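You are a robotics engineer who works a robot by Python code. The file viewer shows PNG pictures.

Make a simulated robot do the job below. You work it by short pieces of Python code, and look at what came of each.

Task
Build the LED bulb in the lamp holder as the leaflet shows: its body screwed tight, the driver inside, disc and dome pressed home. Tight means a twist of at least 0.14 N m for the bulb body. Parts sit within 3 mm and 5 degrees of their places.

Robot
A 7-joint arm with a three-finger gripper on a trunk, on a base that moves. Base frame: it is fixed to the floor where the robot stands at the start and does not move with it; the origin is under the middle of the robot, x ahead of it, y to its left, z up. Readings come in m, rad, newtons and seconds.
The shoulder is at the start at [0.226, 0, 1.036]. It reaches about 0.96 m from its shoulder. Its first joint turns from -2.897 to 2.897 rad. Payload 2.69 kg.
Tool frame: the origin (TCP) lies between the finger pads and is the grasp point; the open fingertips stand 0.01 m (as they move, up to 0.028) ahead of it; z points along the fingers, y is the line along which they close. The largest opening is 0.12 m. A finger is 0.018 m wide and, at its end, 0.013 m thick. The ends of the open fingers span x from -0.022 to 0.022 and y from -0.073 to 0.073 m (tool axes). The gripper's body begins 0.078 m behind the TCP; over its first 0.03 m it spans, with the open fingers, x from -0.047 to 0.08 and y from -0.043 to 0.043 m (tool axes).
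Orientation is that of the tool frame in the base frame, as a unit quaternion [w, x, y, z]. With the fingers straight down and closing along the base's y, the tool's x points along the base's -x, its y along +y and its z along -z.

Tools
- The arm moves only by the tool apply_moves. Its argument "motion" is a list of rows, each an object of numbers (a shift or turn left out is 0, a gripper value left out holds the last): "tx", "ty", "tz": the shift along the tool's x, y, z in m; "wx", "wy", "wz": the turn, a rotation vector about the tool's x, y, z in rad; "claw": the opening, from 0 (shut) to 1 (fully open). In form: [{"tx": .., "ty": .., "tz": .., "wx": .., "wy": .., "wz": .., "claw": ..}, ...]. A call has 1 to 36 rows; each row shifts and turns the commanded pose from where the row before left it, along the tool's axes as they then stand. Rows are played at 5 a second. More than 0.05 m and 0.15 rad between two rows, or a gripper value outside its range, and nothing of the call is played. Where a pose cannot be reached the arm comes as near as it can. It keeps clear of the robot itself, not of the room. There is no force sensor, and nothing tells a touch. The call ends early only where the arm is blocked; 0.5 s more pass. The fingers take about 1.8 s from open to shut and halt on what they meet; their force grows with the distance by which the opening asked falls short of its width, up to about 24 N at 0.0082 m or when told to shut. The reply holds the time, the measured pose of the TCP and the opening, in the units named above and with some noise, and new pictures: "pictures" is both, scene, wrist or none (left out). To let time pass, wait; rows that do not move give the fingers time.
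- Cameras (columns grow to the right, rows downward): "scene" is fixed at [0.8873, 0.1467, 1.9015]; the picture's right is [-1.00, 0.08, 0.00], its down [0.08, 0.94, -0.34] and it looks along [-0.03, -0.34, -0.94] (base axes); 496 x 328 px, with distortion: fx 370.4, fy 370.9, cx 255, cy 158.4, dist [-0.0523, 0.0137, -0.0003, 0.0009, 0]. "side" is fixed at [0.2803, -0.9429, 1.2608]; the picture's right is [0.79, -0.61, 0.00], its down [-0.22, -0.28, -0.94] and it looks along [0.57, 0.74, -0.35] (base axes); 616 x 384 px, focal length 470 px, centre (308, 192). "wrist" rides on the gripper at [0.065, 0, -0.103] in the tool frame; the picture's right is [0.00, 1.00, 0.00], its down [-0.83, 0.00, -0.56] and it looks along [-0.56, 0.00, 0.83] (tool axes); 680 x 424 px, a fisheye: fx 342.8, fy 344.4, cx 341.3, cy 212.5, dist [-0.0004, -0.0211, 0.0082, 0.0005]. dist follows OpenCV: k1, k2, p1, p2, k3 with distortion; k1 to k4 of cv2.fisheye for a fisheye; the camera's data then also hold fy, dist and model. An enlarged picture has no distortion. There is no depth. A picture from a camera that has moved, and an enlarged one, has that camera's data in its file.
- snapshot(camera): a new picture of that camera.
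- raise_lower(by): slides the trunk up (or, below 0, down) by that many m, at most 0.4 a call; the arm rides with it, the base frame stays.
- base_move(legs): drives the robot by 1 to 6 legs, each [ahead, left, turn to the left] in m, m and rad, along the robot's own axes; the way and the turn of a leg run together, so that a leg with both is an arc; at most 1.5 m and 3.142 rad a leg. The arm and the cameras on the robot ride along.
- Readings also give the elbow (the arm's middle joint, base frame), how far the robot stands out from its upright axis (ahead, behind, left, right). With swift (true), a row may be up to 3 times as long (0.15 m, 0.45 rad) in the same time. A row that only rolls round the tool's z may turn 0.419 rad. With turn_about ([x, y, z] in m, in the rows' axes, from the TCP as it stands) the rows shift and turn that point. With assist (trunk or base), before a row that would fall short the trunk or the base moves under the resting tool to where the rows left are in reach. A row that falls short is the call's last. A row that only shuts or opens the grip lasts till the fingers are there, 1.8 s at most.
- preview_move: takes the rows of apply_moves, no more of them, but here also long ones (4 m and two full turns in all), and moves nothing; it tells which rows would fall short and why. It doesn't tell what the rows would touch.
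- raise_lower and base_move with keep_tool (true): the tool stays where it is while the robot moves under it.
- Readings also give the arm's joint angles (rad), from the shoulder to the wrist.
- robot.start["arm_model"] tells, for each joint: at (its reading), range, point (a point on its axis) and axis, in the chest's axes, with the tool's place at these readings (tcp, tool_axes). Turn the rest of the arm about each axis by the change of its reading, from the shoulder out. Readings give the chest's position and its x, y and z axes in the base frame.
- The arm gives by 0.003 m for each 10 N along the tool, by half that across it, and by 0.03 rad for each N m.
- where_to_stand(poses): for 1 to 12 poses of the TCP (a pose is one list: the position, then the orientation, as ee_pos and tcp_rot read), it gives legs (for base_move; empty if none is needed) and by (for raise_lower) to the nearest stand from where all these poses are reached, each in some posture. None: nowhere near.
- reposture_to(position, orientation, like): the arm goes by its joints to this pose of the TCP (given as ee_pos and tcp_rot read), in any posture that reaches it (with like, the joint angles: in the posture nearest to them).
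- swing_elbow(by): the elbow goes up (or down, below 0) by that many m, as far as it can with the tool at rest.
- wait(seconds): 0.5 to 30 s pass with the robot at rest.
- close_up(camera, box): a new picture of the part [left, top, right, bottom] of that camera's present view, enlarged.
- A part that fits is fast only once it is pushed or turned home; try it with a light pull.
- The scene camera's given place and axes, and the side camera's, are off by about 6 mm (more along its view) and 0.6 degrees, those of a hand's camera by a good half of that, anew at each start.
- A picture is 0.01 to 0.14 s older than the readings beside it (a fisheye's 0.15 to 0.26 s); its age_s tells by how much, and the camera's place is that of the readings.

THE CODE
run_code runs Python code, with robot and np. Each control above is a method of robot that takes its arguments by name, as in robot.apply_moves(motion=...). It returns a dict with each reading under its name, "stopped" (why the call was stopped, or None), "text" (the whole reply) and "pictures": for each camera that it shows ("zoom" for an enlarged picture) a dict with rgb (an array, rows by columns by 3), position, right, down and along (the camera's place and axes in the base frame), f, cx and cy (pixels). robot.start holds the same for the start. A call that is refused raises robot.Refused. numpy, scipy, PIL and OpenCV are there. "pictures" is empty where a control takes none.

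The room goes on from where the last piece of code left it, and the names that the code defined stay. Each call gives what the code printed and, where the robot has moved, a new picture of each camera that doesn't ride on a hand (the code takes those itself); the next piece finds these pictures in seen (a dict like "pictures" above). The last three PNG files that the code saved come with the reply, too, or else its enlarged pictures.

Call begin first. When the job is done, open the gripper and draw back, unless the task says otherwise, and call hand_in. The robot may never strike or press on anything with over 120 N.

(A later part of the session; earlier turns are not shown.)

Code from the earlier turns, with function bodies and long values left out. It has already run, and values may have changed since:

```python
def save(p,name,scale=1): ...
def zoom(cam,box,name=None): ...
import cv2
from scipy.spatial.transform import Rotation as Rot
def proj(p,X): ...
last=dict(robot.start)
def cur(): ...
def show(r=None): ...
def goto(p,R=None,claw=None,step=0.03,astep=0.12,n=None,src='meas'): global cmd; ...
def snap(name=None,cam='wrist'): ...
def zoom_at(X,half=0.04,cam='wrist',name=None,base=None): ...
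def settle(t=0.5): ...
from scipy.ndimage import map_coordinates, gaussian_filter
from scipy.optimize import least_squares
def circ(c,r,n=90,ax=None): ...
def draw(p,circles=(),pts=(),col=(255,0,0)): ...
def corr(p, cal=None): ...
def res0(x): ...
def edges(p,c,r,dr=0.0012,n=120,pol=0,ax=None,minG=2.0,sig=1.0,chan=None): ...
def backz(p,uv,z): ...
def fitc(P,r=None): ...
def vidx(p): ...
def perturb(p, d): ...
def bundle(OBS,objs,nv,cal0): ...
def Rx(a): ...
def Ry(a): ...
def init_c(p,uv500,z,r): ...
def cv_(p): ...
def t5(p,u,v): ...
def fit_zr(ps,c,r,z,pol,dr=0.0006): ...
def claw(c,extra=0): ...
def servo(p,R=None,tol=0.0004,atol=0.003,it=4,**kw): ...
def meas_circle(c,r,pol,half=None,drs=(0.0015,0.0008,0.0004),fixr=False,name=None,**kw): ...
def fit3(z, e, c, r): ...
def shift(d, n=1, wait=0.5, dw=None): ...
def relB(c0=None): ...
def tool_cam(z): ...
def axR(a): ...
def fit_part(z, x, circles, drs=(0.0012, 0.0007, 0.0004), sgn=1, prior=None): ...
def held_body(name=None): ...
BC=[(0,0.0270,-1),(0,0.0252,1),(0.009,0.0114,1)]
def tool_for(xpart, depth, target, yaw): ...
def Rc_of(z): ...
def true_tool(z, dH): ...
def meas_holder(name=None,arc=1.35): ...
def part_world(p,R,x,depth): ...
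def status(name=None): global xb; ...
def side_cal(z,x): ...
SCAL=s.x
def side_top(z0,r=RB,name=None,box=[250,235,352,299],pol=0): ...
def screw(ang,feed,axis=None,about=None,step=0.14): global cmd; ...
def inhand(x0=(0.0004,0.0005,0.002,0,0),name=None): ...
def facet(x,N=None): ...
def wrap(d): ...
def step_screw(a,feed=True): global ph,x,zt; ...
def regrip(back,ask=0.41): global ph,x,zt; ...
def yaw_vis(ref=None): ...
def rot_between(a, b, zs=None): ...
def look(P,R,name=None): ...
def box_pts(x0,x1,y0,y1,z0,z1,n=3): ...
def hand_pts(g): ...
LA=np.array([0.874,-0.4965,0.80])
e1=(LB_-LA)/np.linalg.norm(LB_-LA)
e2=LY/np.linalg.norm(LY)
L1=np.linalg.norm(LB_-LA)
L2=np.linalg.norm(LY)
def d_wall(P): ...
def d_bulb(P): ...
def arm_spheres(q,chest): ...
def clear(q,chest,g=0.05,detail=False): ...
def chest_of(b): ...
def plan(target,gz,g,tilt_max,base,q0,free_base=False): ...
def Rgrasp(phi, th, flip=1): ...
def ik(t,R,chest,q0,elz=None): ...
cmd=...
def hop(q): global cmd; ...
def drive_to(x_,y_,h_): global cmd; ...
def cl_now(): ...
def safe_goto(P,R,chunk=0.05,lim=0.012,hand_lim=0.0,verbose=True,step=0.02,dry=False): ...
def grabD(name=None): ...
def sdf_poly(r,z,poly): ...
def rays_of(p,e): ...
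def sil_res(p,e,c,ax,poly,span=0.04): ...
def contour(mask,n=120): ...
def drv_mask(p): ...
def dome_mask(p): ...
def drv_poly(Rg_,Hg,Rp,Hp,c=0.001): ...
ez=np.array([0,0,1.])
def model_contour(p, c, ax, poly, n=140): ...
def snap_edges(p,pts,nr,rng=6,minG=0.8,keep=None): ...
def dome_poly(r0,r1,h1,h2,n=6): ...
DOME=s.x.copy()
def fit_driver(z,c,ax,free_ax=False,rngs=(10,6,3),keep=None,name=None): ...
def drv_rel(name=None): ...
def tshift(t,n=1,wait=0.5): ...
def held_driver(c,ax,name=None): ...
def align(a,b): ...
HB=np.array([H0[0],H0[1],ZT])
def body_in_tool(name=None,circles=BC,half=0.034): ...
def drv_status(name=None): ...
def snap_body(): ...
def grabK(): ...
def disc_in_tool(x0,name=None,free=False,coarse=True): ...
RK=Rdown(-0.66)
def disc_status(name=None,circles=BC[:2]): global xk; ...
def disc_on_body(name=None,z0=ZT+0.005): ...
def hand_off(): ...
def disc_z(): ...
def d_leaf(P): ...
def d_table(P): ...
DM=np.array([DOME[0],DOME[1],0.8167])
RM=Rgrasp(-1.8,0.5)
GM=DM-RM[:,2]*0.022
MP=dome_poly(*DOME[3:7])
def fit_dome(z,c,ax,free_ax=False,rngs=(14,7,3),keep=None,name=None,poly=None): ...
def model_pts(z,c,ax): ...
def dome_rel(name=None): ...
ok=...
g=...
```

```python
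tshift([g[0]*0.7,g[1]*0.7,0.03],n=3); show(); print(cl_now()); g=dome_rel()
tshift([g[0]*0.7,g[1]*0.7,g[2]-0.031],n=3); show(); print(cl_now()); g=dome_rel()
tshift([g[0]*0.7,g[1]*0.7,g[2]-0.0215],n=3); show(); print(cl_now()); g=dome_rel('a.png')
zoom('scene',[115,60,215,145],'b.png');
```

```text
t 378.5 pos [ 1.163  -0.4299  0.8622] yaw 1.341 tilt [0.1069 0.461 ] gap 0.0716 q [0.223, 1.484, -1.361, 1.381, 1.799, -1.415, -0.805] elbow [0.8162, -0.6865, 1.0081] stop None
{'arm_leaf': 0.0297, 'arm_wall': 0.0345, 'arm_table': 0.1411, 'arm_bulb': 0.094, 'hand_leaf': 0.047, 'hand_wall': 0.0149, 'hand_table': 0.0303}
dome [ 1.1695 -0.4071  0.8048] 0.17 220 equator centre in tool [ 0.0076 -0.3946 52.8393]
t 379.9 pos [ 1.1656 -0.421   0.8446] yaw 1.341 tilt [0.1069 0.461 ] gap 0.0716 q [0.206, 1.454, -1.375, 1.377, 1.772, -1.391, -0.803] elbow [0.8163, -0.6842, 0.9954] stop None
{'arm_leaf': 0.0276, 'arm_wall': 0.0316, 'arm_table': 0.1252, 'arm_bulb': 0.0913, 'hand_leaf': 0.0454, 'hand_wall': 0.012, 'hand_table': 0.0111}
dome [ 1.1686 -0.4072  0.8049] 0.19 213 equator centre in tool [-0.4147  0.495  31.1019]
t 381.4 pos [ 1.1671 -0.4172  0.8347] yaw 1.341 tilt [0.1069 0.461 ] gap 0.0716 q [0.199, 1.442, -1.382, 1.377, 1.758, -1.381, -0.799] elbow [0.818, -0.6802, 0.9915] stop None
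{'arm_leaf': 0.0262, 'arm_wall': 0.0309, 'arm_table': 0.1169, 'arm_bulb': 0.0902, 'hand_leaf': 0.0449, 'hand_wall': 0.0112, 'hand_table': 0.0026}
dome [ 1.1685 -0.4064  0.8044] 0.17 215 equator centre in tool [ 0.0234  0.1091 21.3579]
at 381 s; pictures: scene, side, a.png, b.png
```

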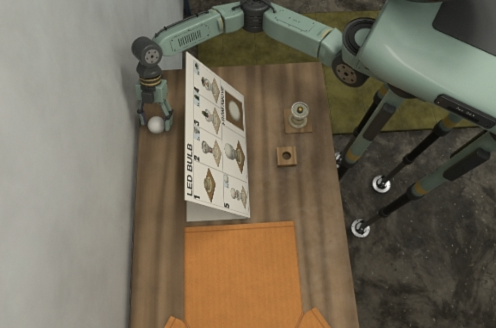

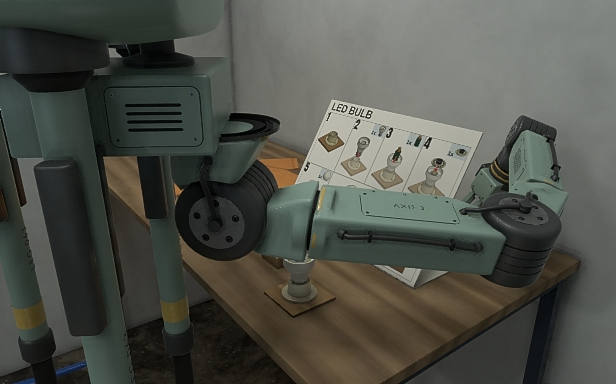

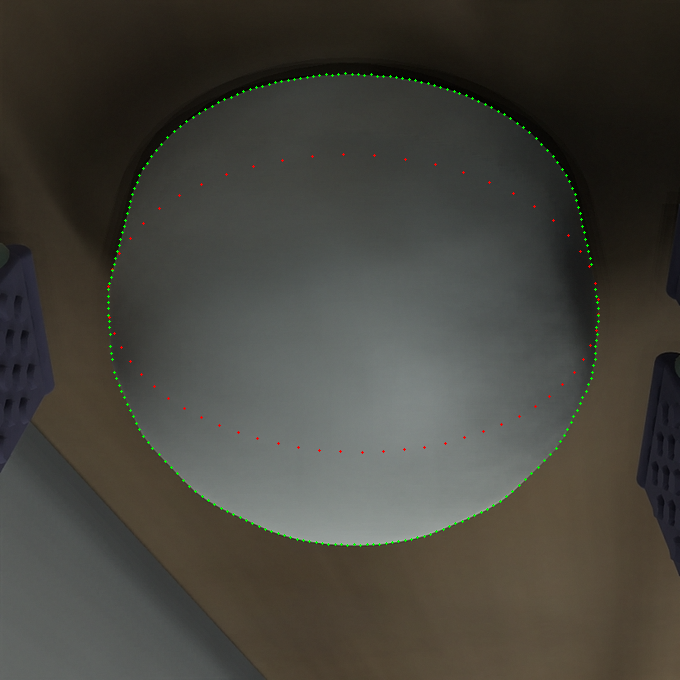

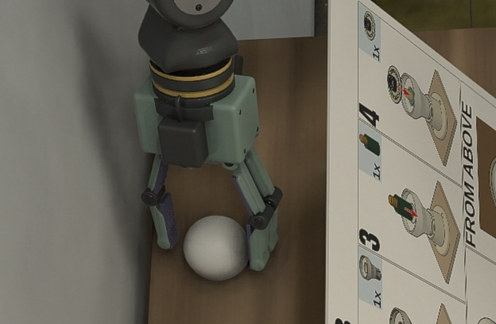

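```python
claw(0.505); claw(0.425); settle(); show()
def held_dome(c,a,name=None):
    z=tool_cam(zoom('wrist',[245,70,415,240])); return fit_dome(z,c,a,free_ax=True,name=name,rngs=(9,5,3))
ma=RM.T@ez; mc=g-ma*DOME[5]; print(mc,ma)
mc,ma,m,n=held_dome(mc,ma); print(mc,ma,m,n)
shift([0,-0.004,0.008],n=2); show(); mc,ma,m,n=held_dome(mc,ma,'a.png'); print(mc,ma,m,n)
```

```text
t 383.3 pos [ 1.1671 -0.4172  0.8348] yaw 1.341 tilt [0.1069 0.461 ] gap 0.0547 q [0.199, 1.442, -1.382, 1.377, 1.758, -1.381, -0.799] elbow [0.8173, -0.6799, 0.9914] stop None
[0.0057 0.0001 0.0318] [-0.4794  0.     -0.8776]
[0.005  0.0001 0.0327] [-0.4516  0.0022 -0.8922] 0.41799363984715077 193
t 384.6 pos [ 1.1676 -0.419   0.8436] yaw 1.341 tilt [0.1069 0.461 ] gap 0.0547 q [0.201, 1.45, -1.372, 1.372, 1.765, -1.395, -0.801] elbow [0.8203, -0.6804, 0.9957] stop None
[0.005  0.0001 0.0328] [-0.449   0.0032 -0.8935] 0.527788435718135 194
at 385 s; pictures: scene, side, a.png
```

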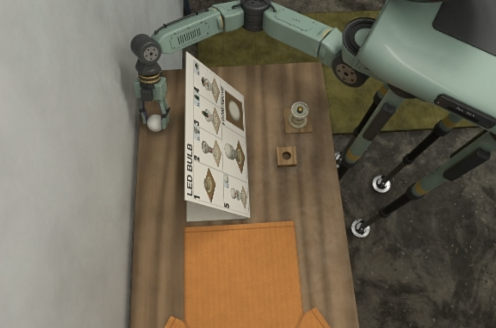

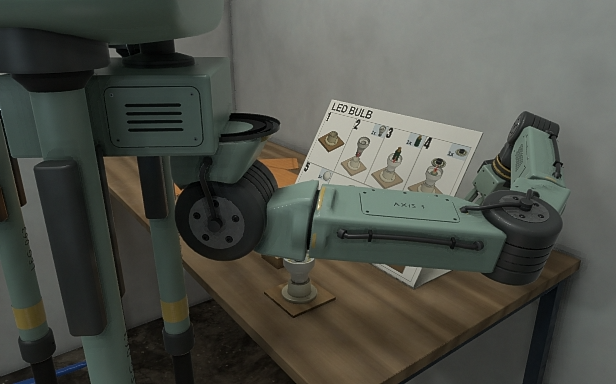

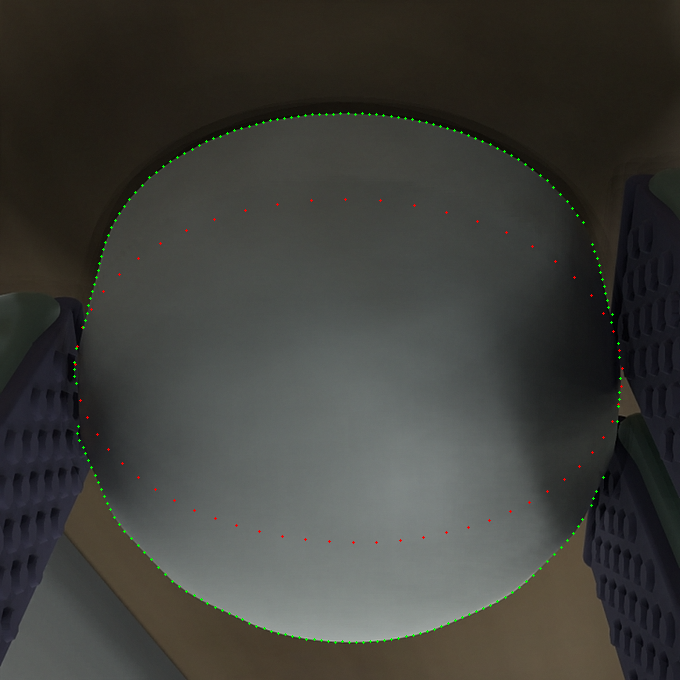

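```python
ok=safe_goto(GM-RM[:,2]*0.06,RM)
if ok: ok=safe_goto([1.12,-0.59,0.93],RM)
print(held_dome(mc,ma))
if ok: ok=safe_goto([0.92,-0.70,1.0],Rgrasp(-3.3,0.5))
print(ok,held_dome(mc,ma,'a.png'))
```

```text
t 386.6 pos [ 1.1596 -0.4454  0.8898] yaw 1.341 tilt [0.1069 0.461 ] gap 0.0547 q [0.243, 1.497, -1.328, 1.377, 1.812, -1.456, -0.815] elbow [0.8074, -0.6951, 1.0206] stop None
    {'arm_leaf': 0.0416, 'arm_wall': 0.0376, 'arm_table': 0.1552, 'arm_bulb': 0.1013, 'hand_leaf': 0.0527, 'hand_wall': 0.0263, 'hand_table': 0.0556}
t 390.4 pos [ 1.119  -0.5907  0.9307] yaw 1.341 tilt [0.1057 0.4624] gap 0.0547 q [0.457, 1.541, -1.258, 1.319, 1.899, -1.623, -1.03] elbow [0.7508, -0.7449, 1.0395] stop None
    {'arm_leaf': 0.1241, 'arm_wall': 0.0734, 'arm_table': 0.1742, 'arm_bulb': 0.1123, 'hand_leaf': 0.0965, 'hand_wall': 0.0619, 'hand_table': 0.0985}
(array([0.005 , 0.0001, 0.0328]), array([-0.4485,  0.0034, -0.8938]), np.float64(0.5137510869130274), np.int64(194))
t 397.6 pos [ 0.92   -0.7011  1.0025] yaw -0.155 tilt [ 0.4741 -0.0757] gap 0.0547 q [1.234, 1.728, -1.122, 2.178, 1.696, -1.415, 0.569] elbow [0.4824, -0.7977, 1.0984] stop None
    {'arm_leaf': 0.2202, 'arm_wall': 0.3281, 'arm_table': 0.1691, 'arm_bulb': 0.1106, 'hand_leaf': 0.1655, 'hand_wall': 0.2698, 'hand_table': 0.1713}
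True (array([0.005 , 0.0001, 0.0328]), array([-0.4481,  0.0035, -0.894 ]), np.float64(0.6202566712826354), np.int64(176))
at 398 s; pictures: scene, side, a.png
```

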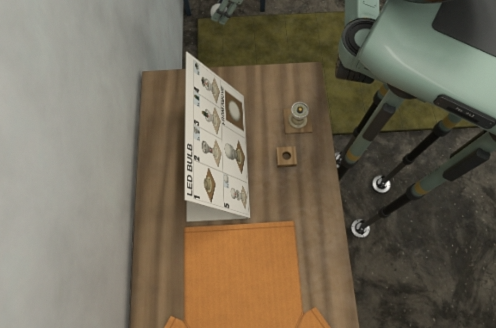

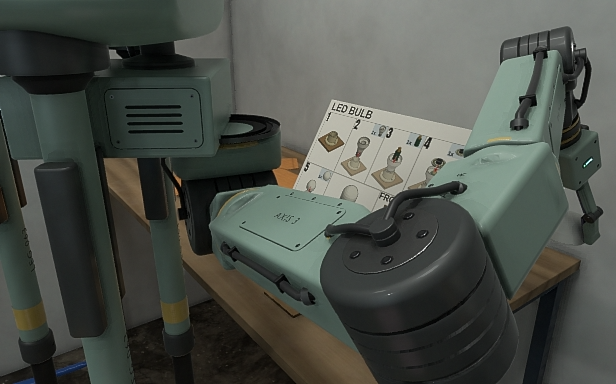

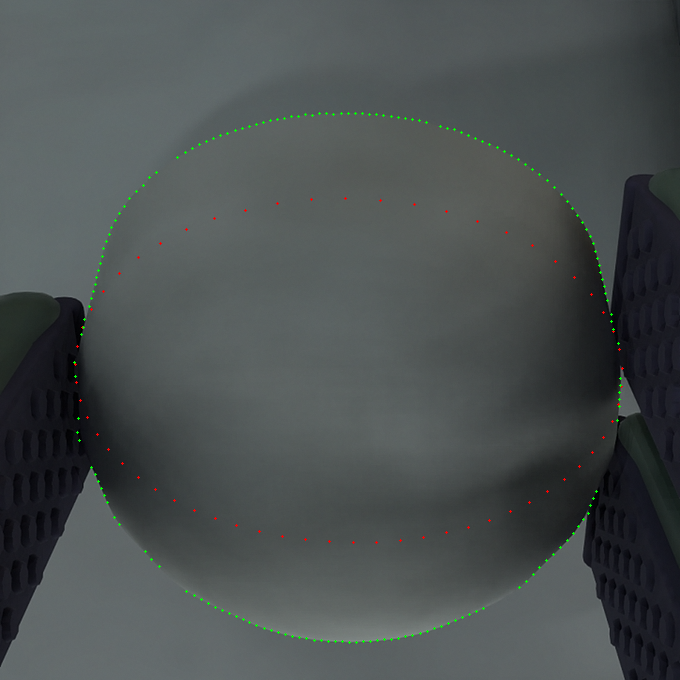

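```python
drive_to(0.08,-0.30,last['robot x, y, heading'][2])
drive_to(0.07,-0.15,0.0)
mc,ma,m,n=held_dome(mc,ma); print(mc,ma,m,n)
RI=Rgrasp(-3.8,0.47); RI=align(RI@ma,ez)@RI
P=HB+[0,0,0.025]-RI@mc
goto(P+[0,0,0.04],RI); settle(); goto(P,RI); settle(); show()
def dome_status(name=None):
    p,R,d,n=body_in_tool(name,circles=BC[:2]); e=p+R@mc-HB
    print('read',np.array(last['ee_pos']),'cmdz %.4f'%cmd[0][2],'vis',p,'n',n,'| shell rim - body rim',e*1000,'axis',(R@ma)[:2]); return e
e=dome_status('a.png'); sb=side_cal(zoom('side',[255,205,345,280]),SCAL); save(sb,'b.png',2)
```

```text
None [0.0808, -0.3084, -0.605] [0.714, 0.306, 0.306, 0.389]
t 400.3 pos [ 0.6388 -0.6874  1.0035] yaw -0.155 tilt [ 0.4741 -0.0757] gap 0.0547 q [1.234, 1.728, -1.122, 2.178, 1.696, -1.415, 0.569] elbow [0.2006, -0.7841, 1.1014] stop None
None [0.0703, -0.1467, -0.009] [0.714, 0.306, 0.306, 0.389]
t 404.5 pos [ 0.7475 -0.1485  1.002 ] yaw 0.441 tilt [0.4332 0.2023] gap 0.0547 q [1.234, 1.728, -1.122, 2.178, 1.696, -1.415, 0.569] elbow [0.4391, -0.4739, 1.1026] stop None
[0.005  0.0001 0.0328] [-0.4488  0.0039 -0.8936] 0.6916870948869456 182
t 408.9 pos [ 0.6934 -0.3815  0.9381] yaw -0.663 tilt [ 0.3527 -0.2676] gap 0.0547 q [1.639, 1.744, -1.314, 2.25, 1.428, -1.524, 1.29] elbow [0.3055, -0.5054, 1.1088] stop None
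read [ 0.6934 -0.3815  0.9381] cmdz 0.9365 vis [ 0.695  -0.3816  0.937 ] n 148 | shell rim - body rim [ 1.5961 -0.4298 25.4554] axis [ 0.0016 -0.0075]
at 409 s; pictures: scene, side, a.png, b.png
```

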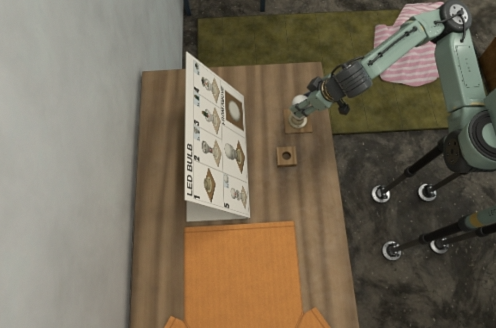

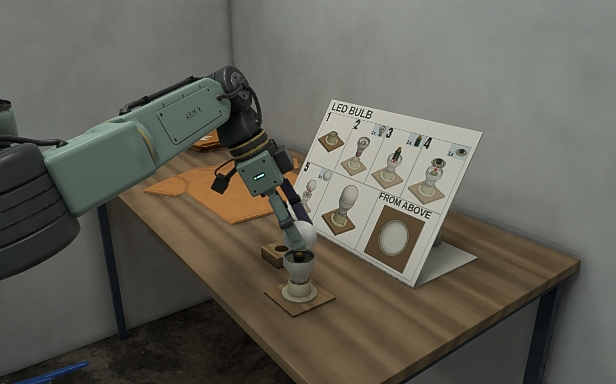

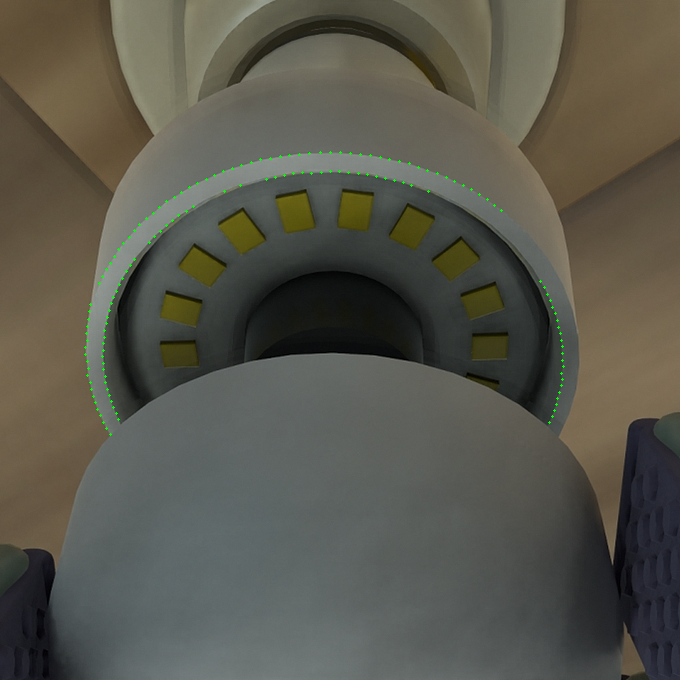

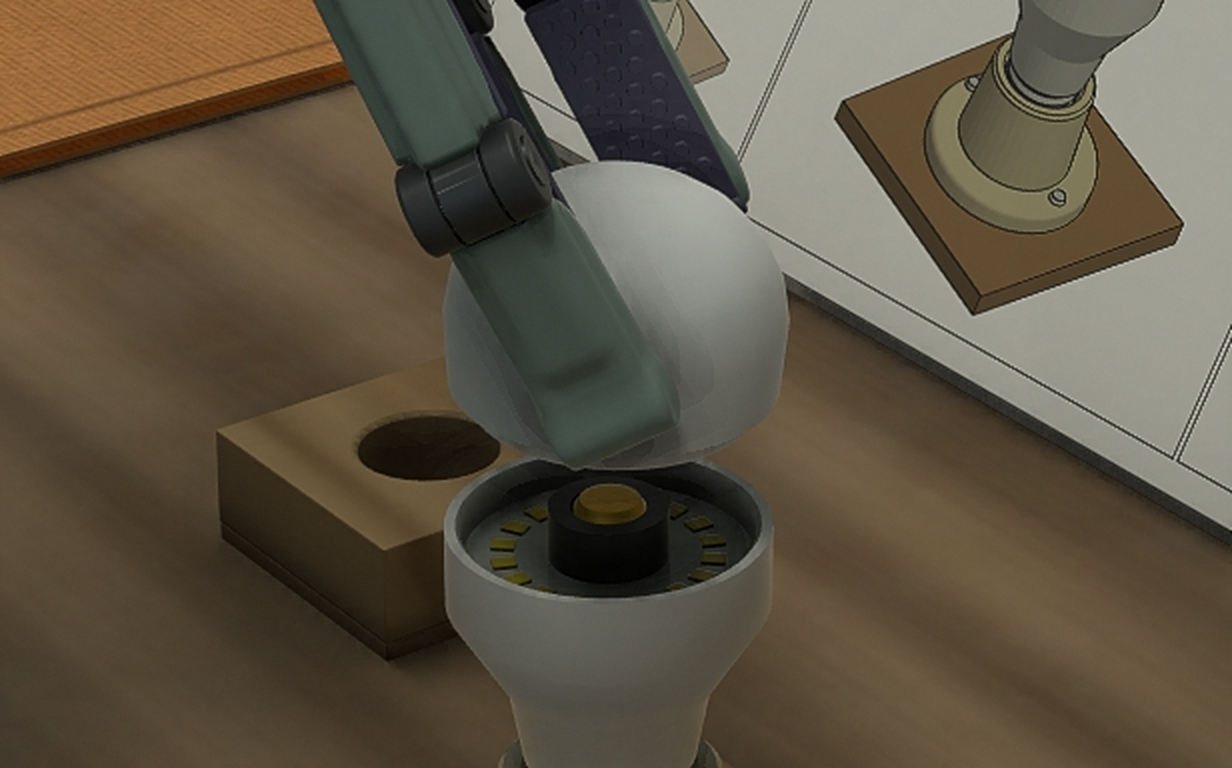

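```python
def side_dome(e,name=None,box=[262,222,338,280]):
    z=side_cal(zoom('side',box),SCAL)
    # body as reference
    xb_,m_,eb=fit_part(z,np.r_[HB,0,0],[(0,0.0270,0)],drs=(0.001,0.0006),prior=1)
    c,a,m,n=fit_dome(z,HB+e,ez,free_ax=True,name=name,rngs=(8,4,2))
    def lat(X): 
        u=proj(z,X)[0,0]-proj(z,[HB[0],HB[1],X[2]])[0,0]; return u/z['f']*((X-z['position'])@z['along'])
    print('side: dome lateral %.2f mm (body %.2f), roll %.4f, pitch %.4f, n %d'%(lat(c)*1000,lat(xb_[:3])*1000,a@z['right'],a@np.cross(ez,z['right']),n),(c-HB)*1000)
    return lat(c)-lat(xb_[:3]),a@z['right']
for i in range(2): print(side_dome(e,'b.png',box=[262,212,338,280]))
```

```text
side: dome lateral 0.75 mm (body -0.33), roll 0.0259, pitch -0.0401, n 127 [-2.8403 -5.0242 29.0829]
(np.float64(0.0010864919430813075), np.float64(0.025878170679292455))
side: dome lateral 0.67 mm (body -0.36), roll 0.0366, pitch -0.0967, n 141 [-2.3013 -4.1695 28.8777]
(np.float64(0.0010317977219677975), np.float64(0.036628546220429034))
at 409 s; pictures: b.png
```

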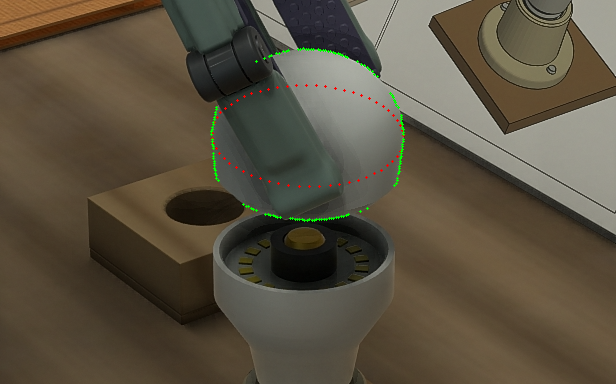

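```python
ma=RM.T@ez; ma=ma+[0,0.003,0]; ma/=np.linalg.norm(ma)
z=tool_cam(zoom('wrist',[245,70,415,240])); mc,_,m,n=fit_dome(z,mc,ma,rngs=(9,5,3)); print(mc,m,n)
p,R,d,n=body_in_tool(circles=BC[:2]); Rn=align(R@ma,ez)@R; dw=Rot.from_matrix(Rn@R.T).as_rotvec(); print(dw)
e=p+Rn@mc-HB; print(e)
shift([-e[0],-e[1],0.016-e[2]],n=3,dw=dw); cmd[1]=Rot.from_rotvec(dw).as_matrix()@cmd[1]
e=dome_status('a.png'); print(side_dome(e,'b.png',box=[262,212,338,280]))
save(zoom('side',[266,222,334,272]),'c.png',2)
```

```text
[0.005  0.0001 0.0328] 0.5075932799116433 189
[-0.0293 -0.0284 -0.    ]
[ 0.0024 -0.0013  0.0259]
read [ 0.6925 -0.3808  0.9272] cmdz 0.9266 vis [ 0.6928 -0.3822  0.9266] n 72 | shell rim - body rim [ 0.3084 -2.0414 15.6062] axis [-0.0028  0.0038]
side: dome lateral 0.48 mm (body -0.38), roll -0.0065, pitch -0.0873, n 156 [-3.4683 -5.3959 19.0081]
(np.float64(0.0008566050531742593), np.float64(-0.006501724392262531))
at 410 s; pictures: scene, side, a.png, b.png, c.png
```

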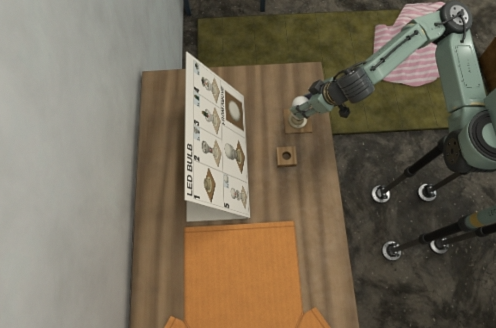

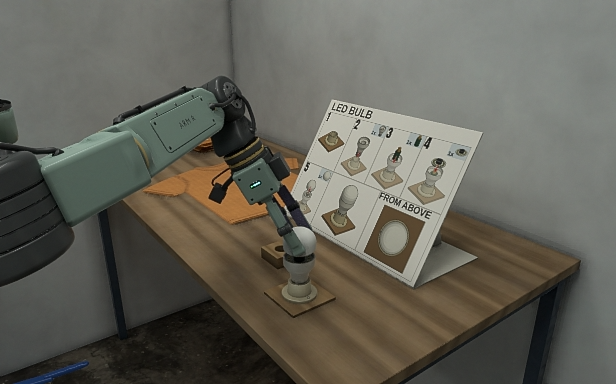

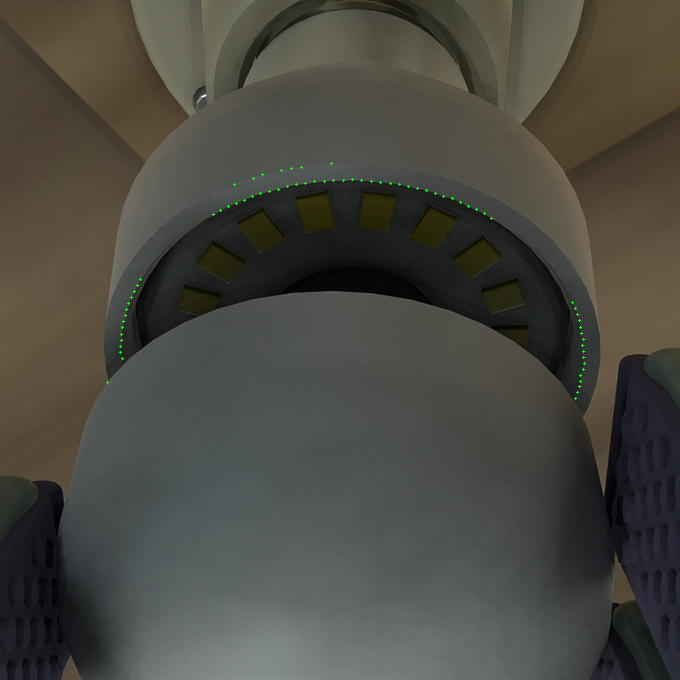

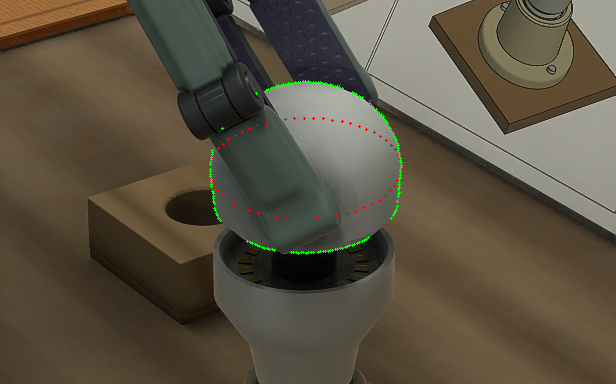

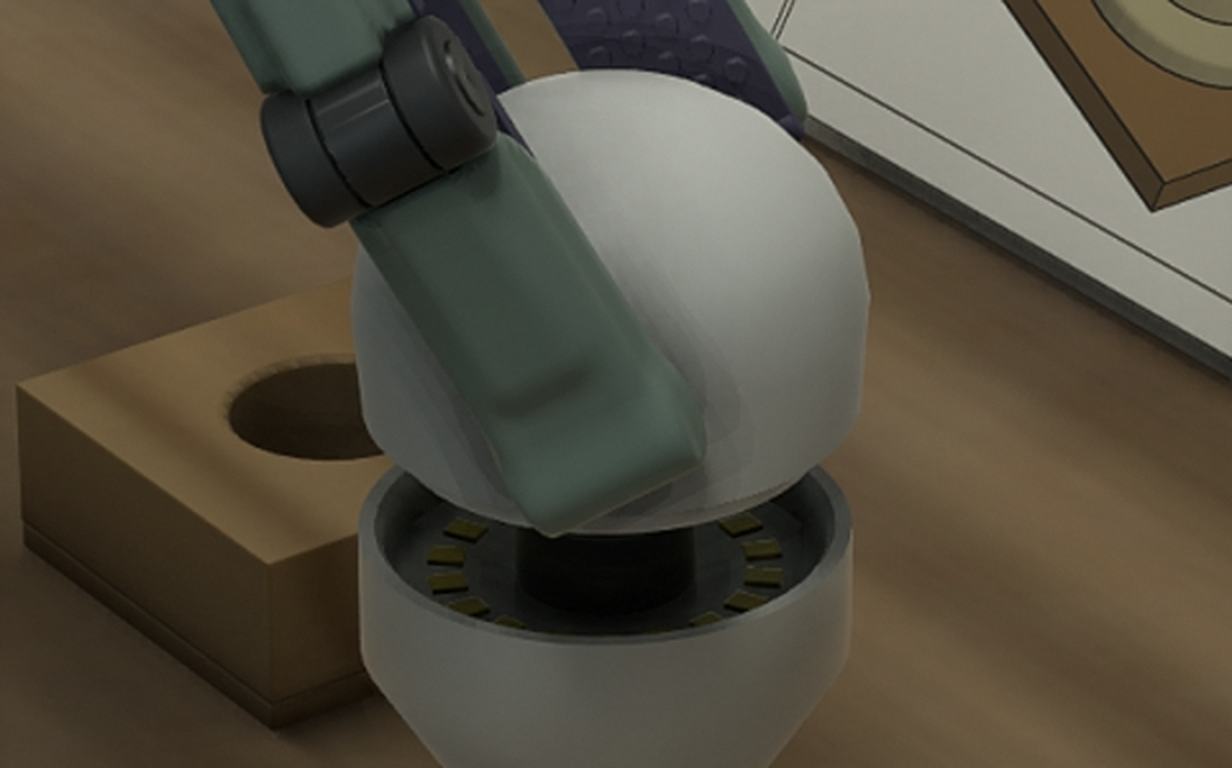

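```python
RT=np.array([0.789,-0.614,0]); FW=np.array([0.614,0.789,0])
def dome_err(name=None):
    e=dome_status(name); l,roll=side_dome(e,box=[262,212,338,280]); er=0.5*(l+(e@RT-0.0007)); print('   right %.2f fwd %.2f z %.2f'%(er*1000,e@FW*1000,e[2]*1000))
    return RT*er+FW*(e@FW)+ez*e[2]
e=RT*0.0007+FW*(-0.0014)+ez*0.0156
shift([-e[0]*0.8,-e[1]*0.8,0.0105-e[2]],n=2); e=dome_err()
shift([-e[0]*0.6,-e[1]*0.6,0.0075-e[2]],n=2); e=dome_err('a.png')
save(zoom('side',[266,226,334,276]),'c.png',2)
```

```text
read [ 0.6919 -0.3814  0.9222] cmdz 0.9215 vis [ 0.6952 -0.384   0.919 ] n 45 | shell rim - body rim [ 2.7554 -3.9155  7.9496] axis [-0.0035  0.0053]
side: dome lateral 6.10 mm (body -0.38), roll -0.1282, pitch 0.0637, n 48 [ -5.7648 -17.7885  17.0492]
   right 5.18 fwd -1.40 z 7.95
read [ 0.689  -0.3775  0.9215] cmdz 0.9210 vis [ 0.691  -0.3786  0.93  ] n 22 | shell rim - body rim [-1.5104  1.5529 18.9861] axis [-0.0029  0.0042]
side: dome lateral -2.90 mm (body -0.33), roll 0.0179, pitch 0.0167, n 36 [-1.4813  2.8519 18.764 ]
   right -2.71 fwd 0.30 z 18.99
at 413 s; pictures: scene, side, a.png, c.png
```

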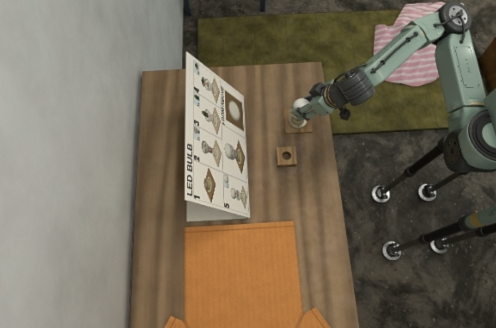

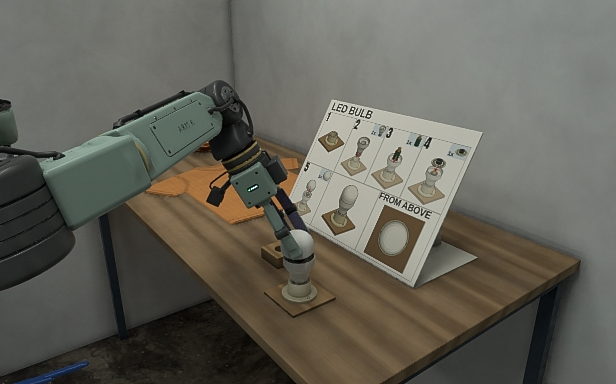

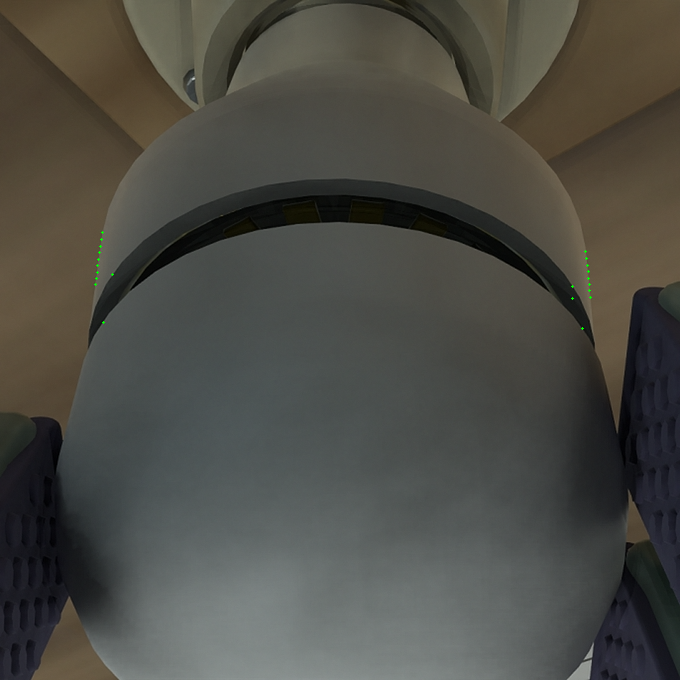

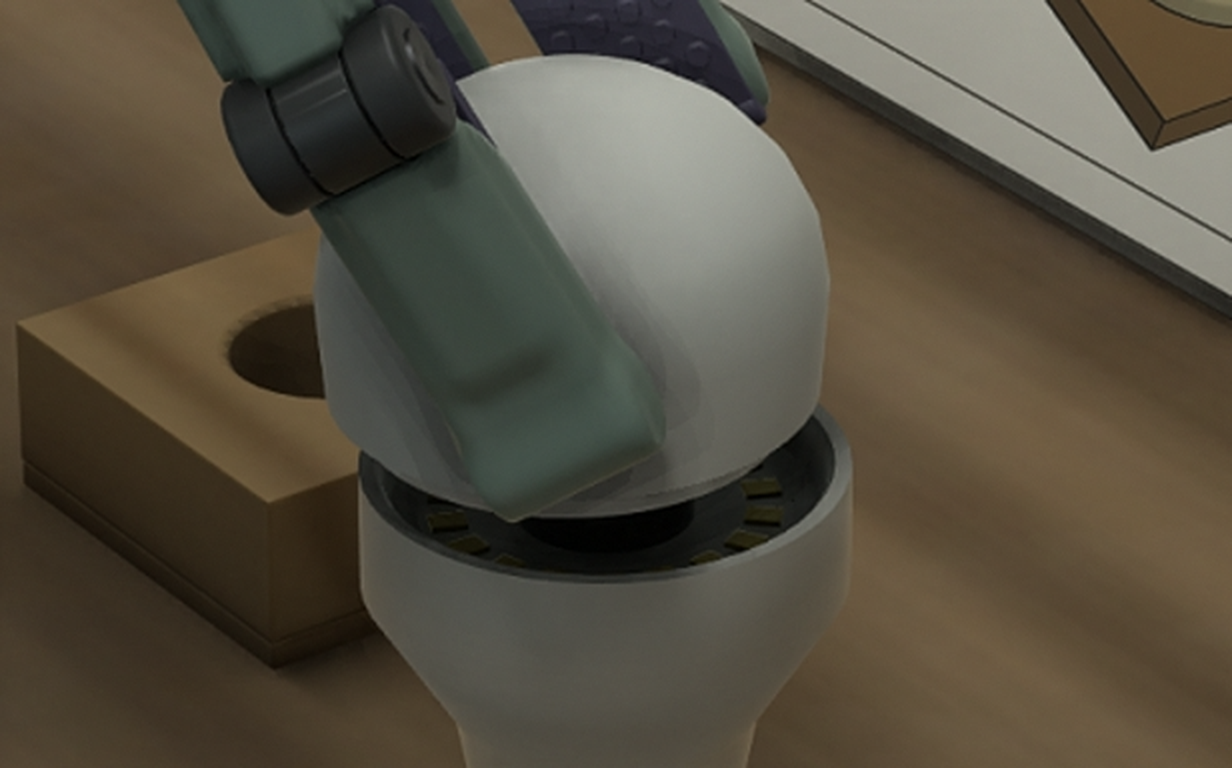

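```python
def side_lat(name=None):
    z=zoom('side',[266,226,334,276]); 
    if name: save(z,name,2)
    I=gaussian_filter(z['rgb'].astype(float),(1,0.6,0)); c=I[...,2]-I[...,0]*0.86   # grey versus brown
    return z,c
def wrist_dome(name=None,d0=None):
    z=corr(zoom_at(HB,0.036,base=corr(snap()))); p0,R0_=true_tool(z,np.zeros(3))
    dc_=p0+R0_@mc; da_=R0_@ma; cont,_=model_contour(z,dc_,da_,MP,200)
    m=np.zeros(z['rgb'].shape[:2],np.uint8); cv2.fillPoly(m,[cont.round().astype(np.int32)],1); m=cv2.dilate(m,np.ones((13,13),np.uint8))
    m[int(cont[:,1].min())+110:,:]=1
    keep=lambda e: m[np.clip(e[:,1].astype(int),0,679),np.clip(e[:,0].astype(int),0,679)]==0
    BP=[(0,-0.0155),(0.027,-0.0155),(0.027,0),(0,0)]; d=np.zeros(3) if d0 is None else d0.copy()
    for rng,dr in ((12,0.0015),(6,0.0008),(3,0.0004)):
        cpts,nr=model_contour(z,HB+d,ez,BP,300); sel=np.abs(nr[:,0])>0.9; es=snap_edges(z,cpts[sel],nr[sel],rng,keep=keep,minG=1.5)
        er=edges(z,HB+d,0.027,dr,n=240,pol=1,minG=1.0); er=er[keep(er)] if len(er) else er
        s=least_squares(lambda d:np.r_[sil_res(z,es,HB+d,ez,BP),np.linalg.norm(backz(z,er,HB[2]+d[2])[:,:2]-HB[:2]-d[:2],axis=1)-0.027,d*0.15],d,loss='soft_l1',f_scale=0.0001,x_scale=0.001); d=s.x
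    if name: save(draw(z,[],np.vstack([es,er])),name)
    e=dc_-d-HB; print('wrist: right %.2f fwd %.2f z %.2f'%(e@RT*1000,e@FW*1000,e[2]*1000),'d',d*1000,len(es),len(er),'read',last['ee_pos'],'cmdz %.4f'%cmd[0][2]); return e
e=wrist_dome('a.png')
shift(RT*0.0034); e=wrist_dome('b.png'); z,c=side_lat('c.png')
```

```text
wrist: right -2.88 fwd 0.30 z 9.53 d [ 0.8412 -0.9093  0.8374] 56 98 read [0.689, -0.3775, 0.9215] cmdz 0.9210
wrist: right 0.57 fwd 0.62 z 9.77 d [-0.3501 -0.7103  0.847 ] 72 113 read [0.6926, -0.3784, 0.9213] cmdz 0.9210
at 414 s; pictures: scene, side, a.png, b.png, c.png
```

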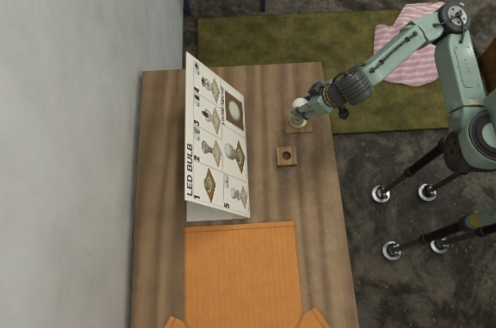

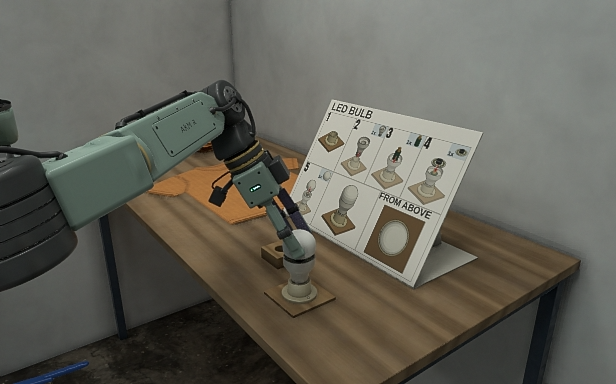

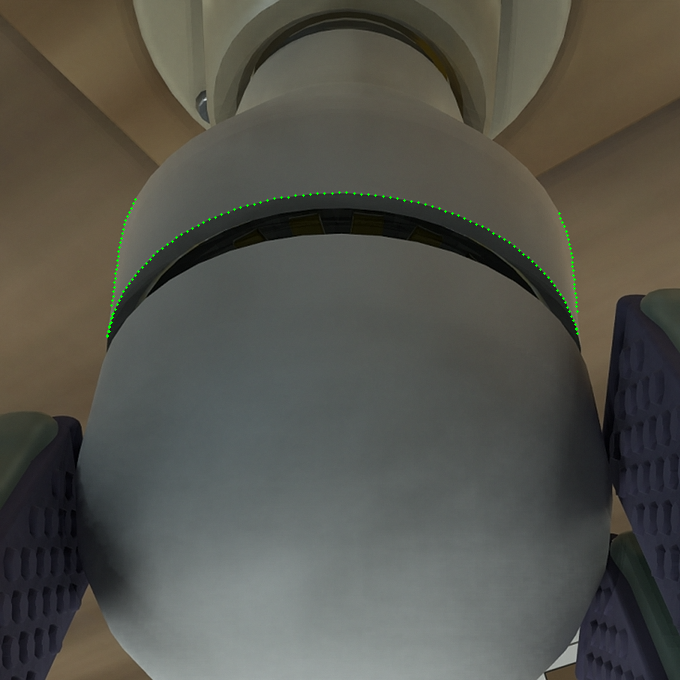

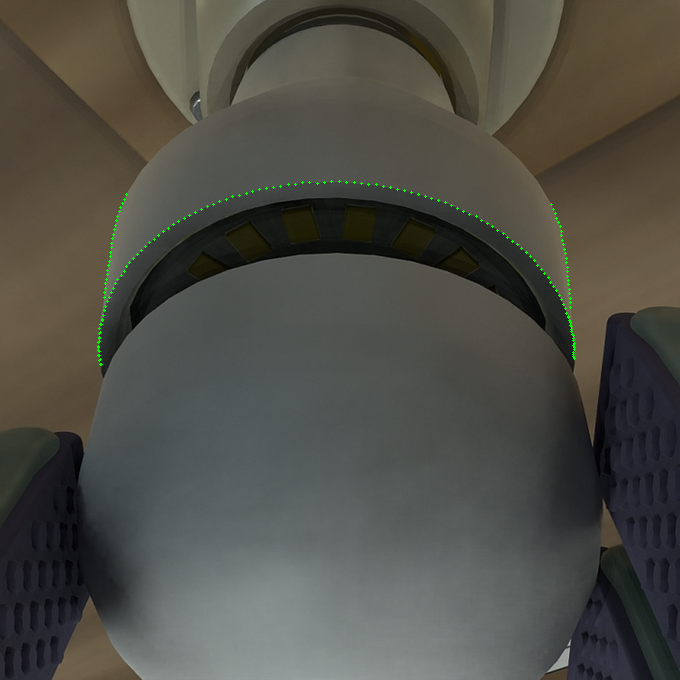

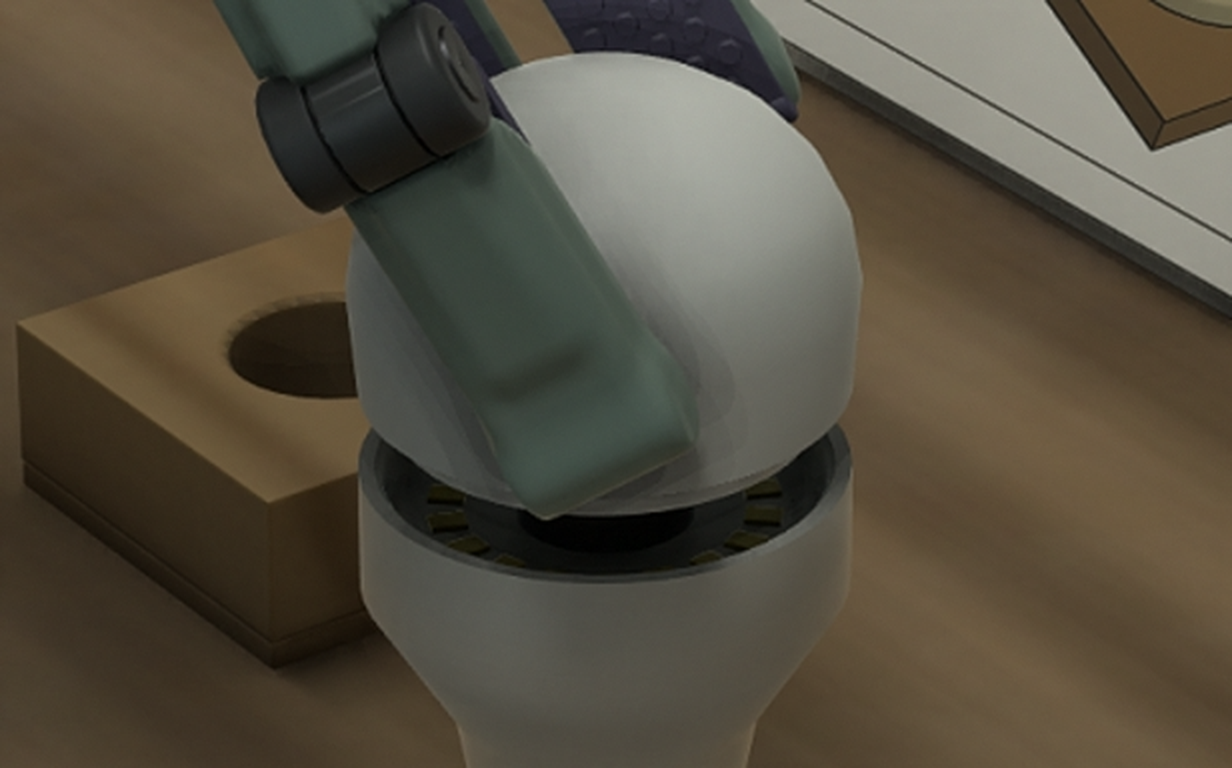

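```python
shift(-FW*0.0005-ez*0.0025,n=2); e=wrist_dome()
print(RT*0)
if abs(e@FW)<0.0007 and abs(e@RT-0.0007)<0.0007:
    shift(-ez*0.0025,n=2); e=wrist_dome('a.png')
z,c=side_lat('c.png'); print(held_dome(mc,ma))
```

```text
wrist: right 0.59 fwd 0.61 z 8.17 d [ 0.186  -0.4186  0.8682] 70 109 read [0.6932, -0.38, 0.9193] cmdz 0.9185
[ 0. -0.  0.]
wrist: right 0.65 fwd 0.62 z 5.10 d [0.8729 0.3118 0.2104] 59 100 read [0.6926, -0.3793, 0.9166] cmdz 0.9160
(array([0.005 , 0.0001, 0.0328]), array([-0.4488,  0.0035, -0.8936]), np.float64(0.5682861739029266), np.int64(187))
at 416 s; pictures: scene, side, a.png, c.png
```

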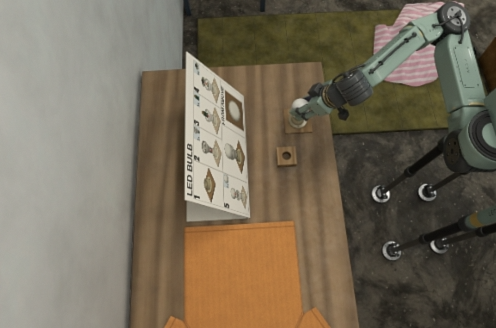

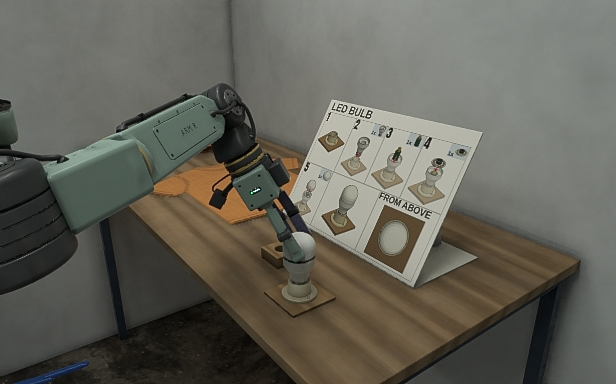

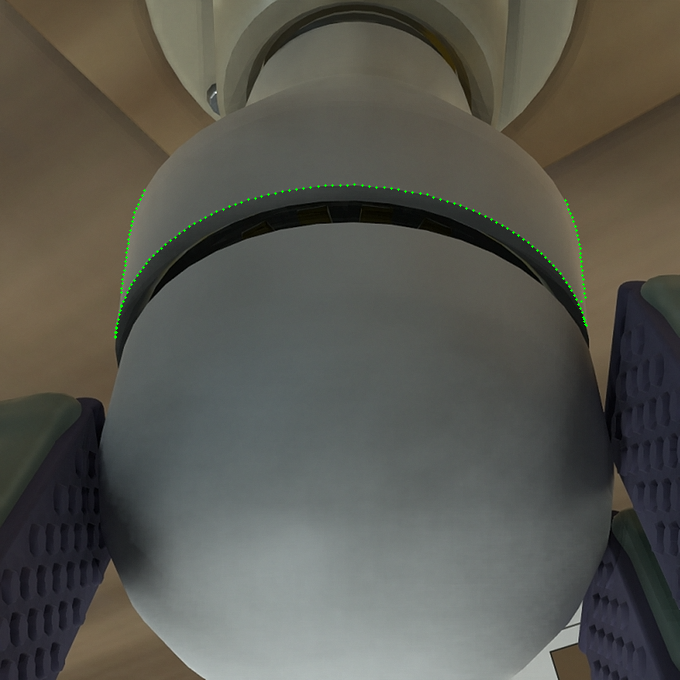

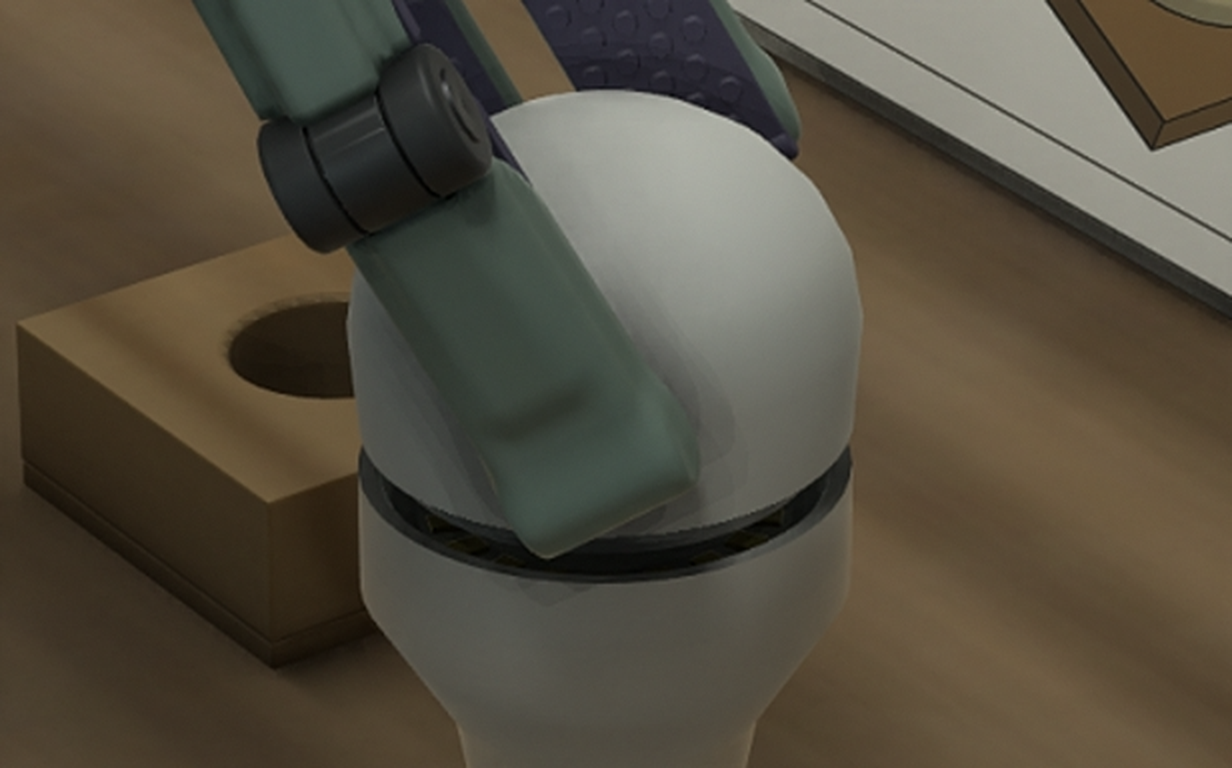

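```python
shift(-FW*0.0004-ez*0.002,n=2); e=wrist_dome(); print(held_dome(mc,ma)); za,c=side_lat()
shift(-ez*0.002,n=2); e=wrist_dome('a.png'); print(held_dome(mc,ma)); zb,c=side_lat('c.png')
```

```text
wrist: right 0.45 fwd -0.73 z 3.54 d [ 0.7445 -0.2952 -0.1201] 49 90 read [0.6914, -0.3799, 0.9142] cmdz 0.9140
(array([0.0047, 0.0001, 0.0329]), array([-0.4206,  0.0005, -0.9072]), np.float64(0.6365684704449283), np.int64(191))
wrist: right 0.27 fwd -0.69 z 1.31 d [-0.2156  0.1977 -0.2043] 39 67 read [0.6927, -0.3798, 0.9125] cmdz 0.9120
(array([0.0047, 0.0001, 0.0329]), array([-0.419 ,  0.0053, -0.908 ]), np.float64(0.6328801476874713), np.int64(181))
at 418 s; pictures: scene, side, a.png, c.png
```

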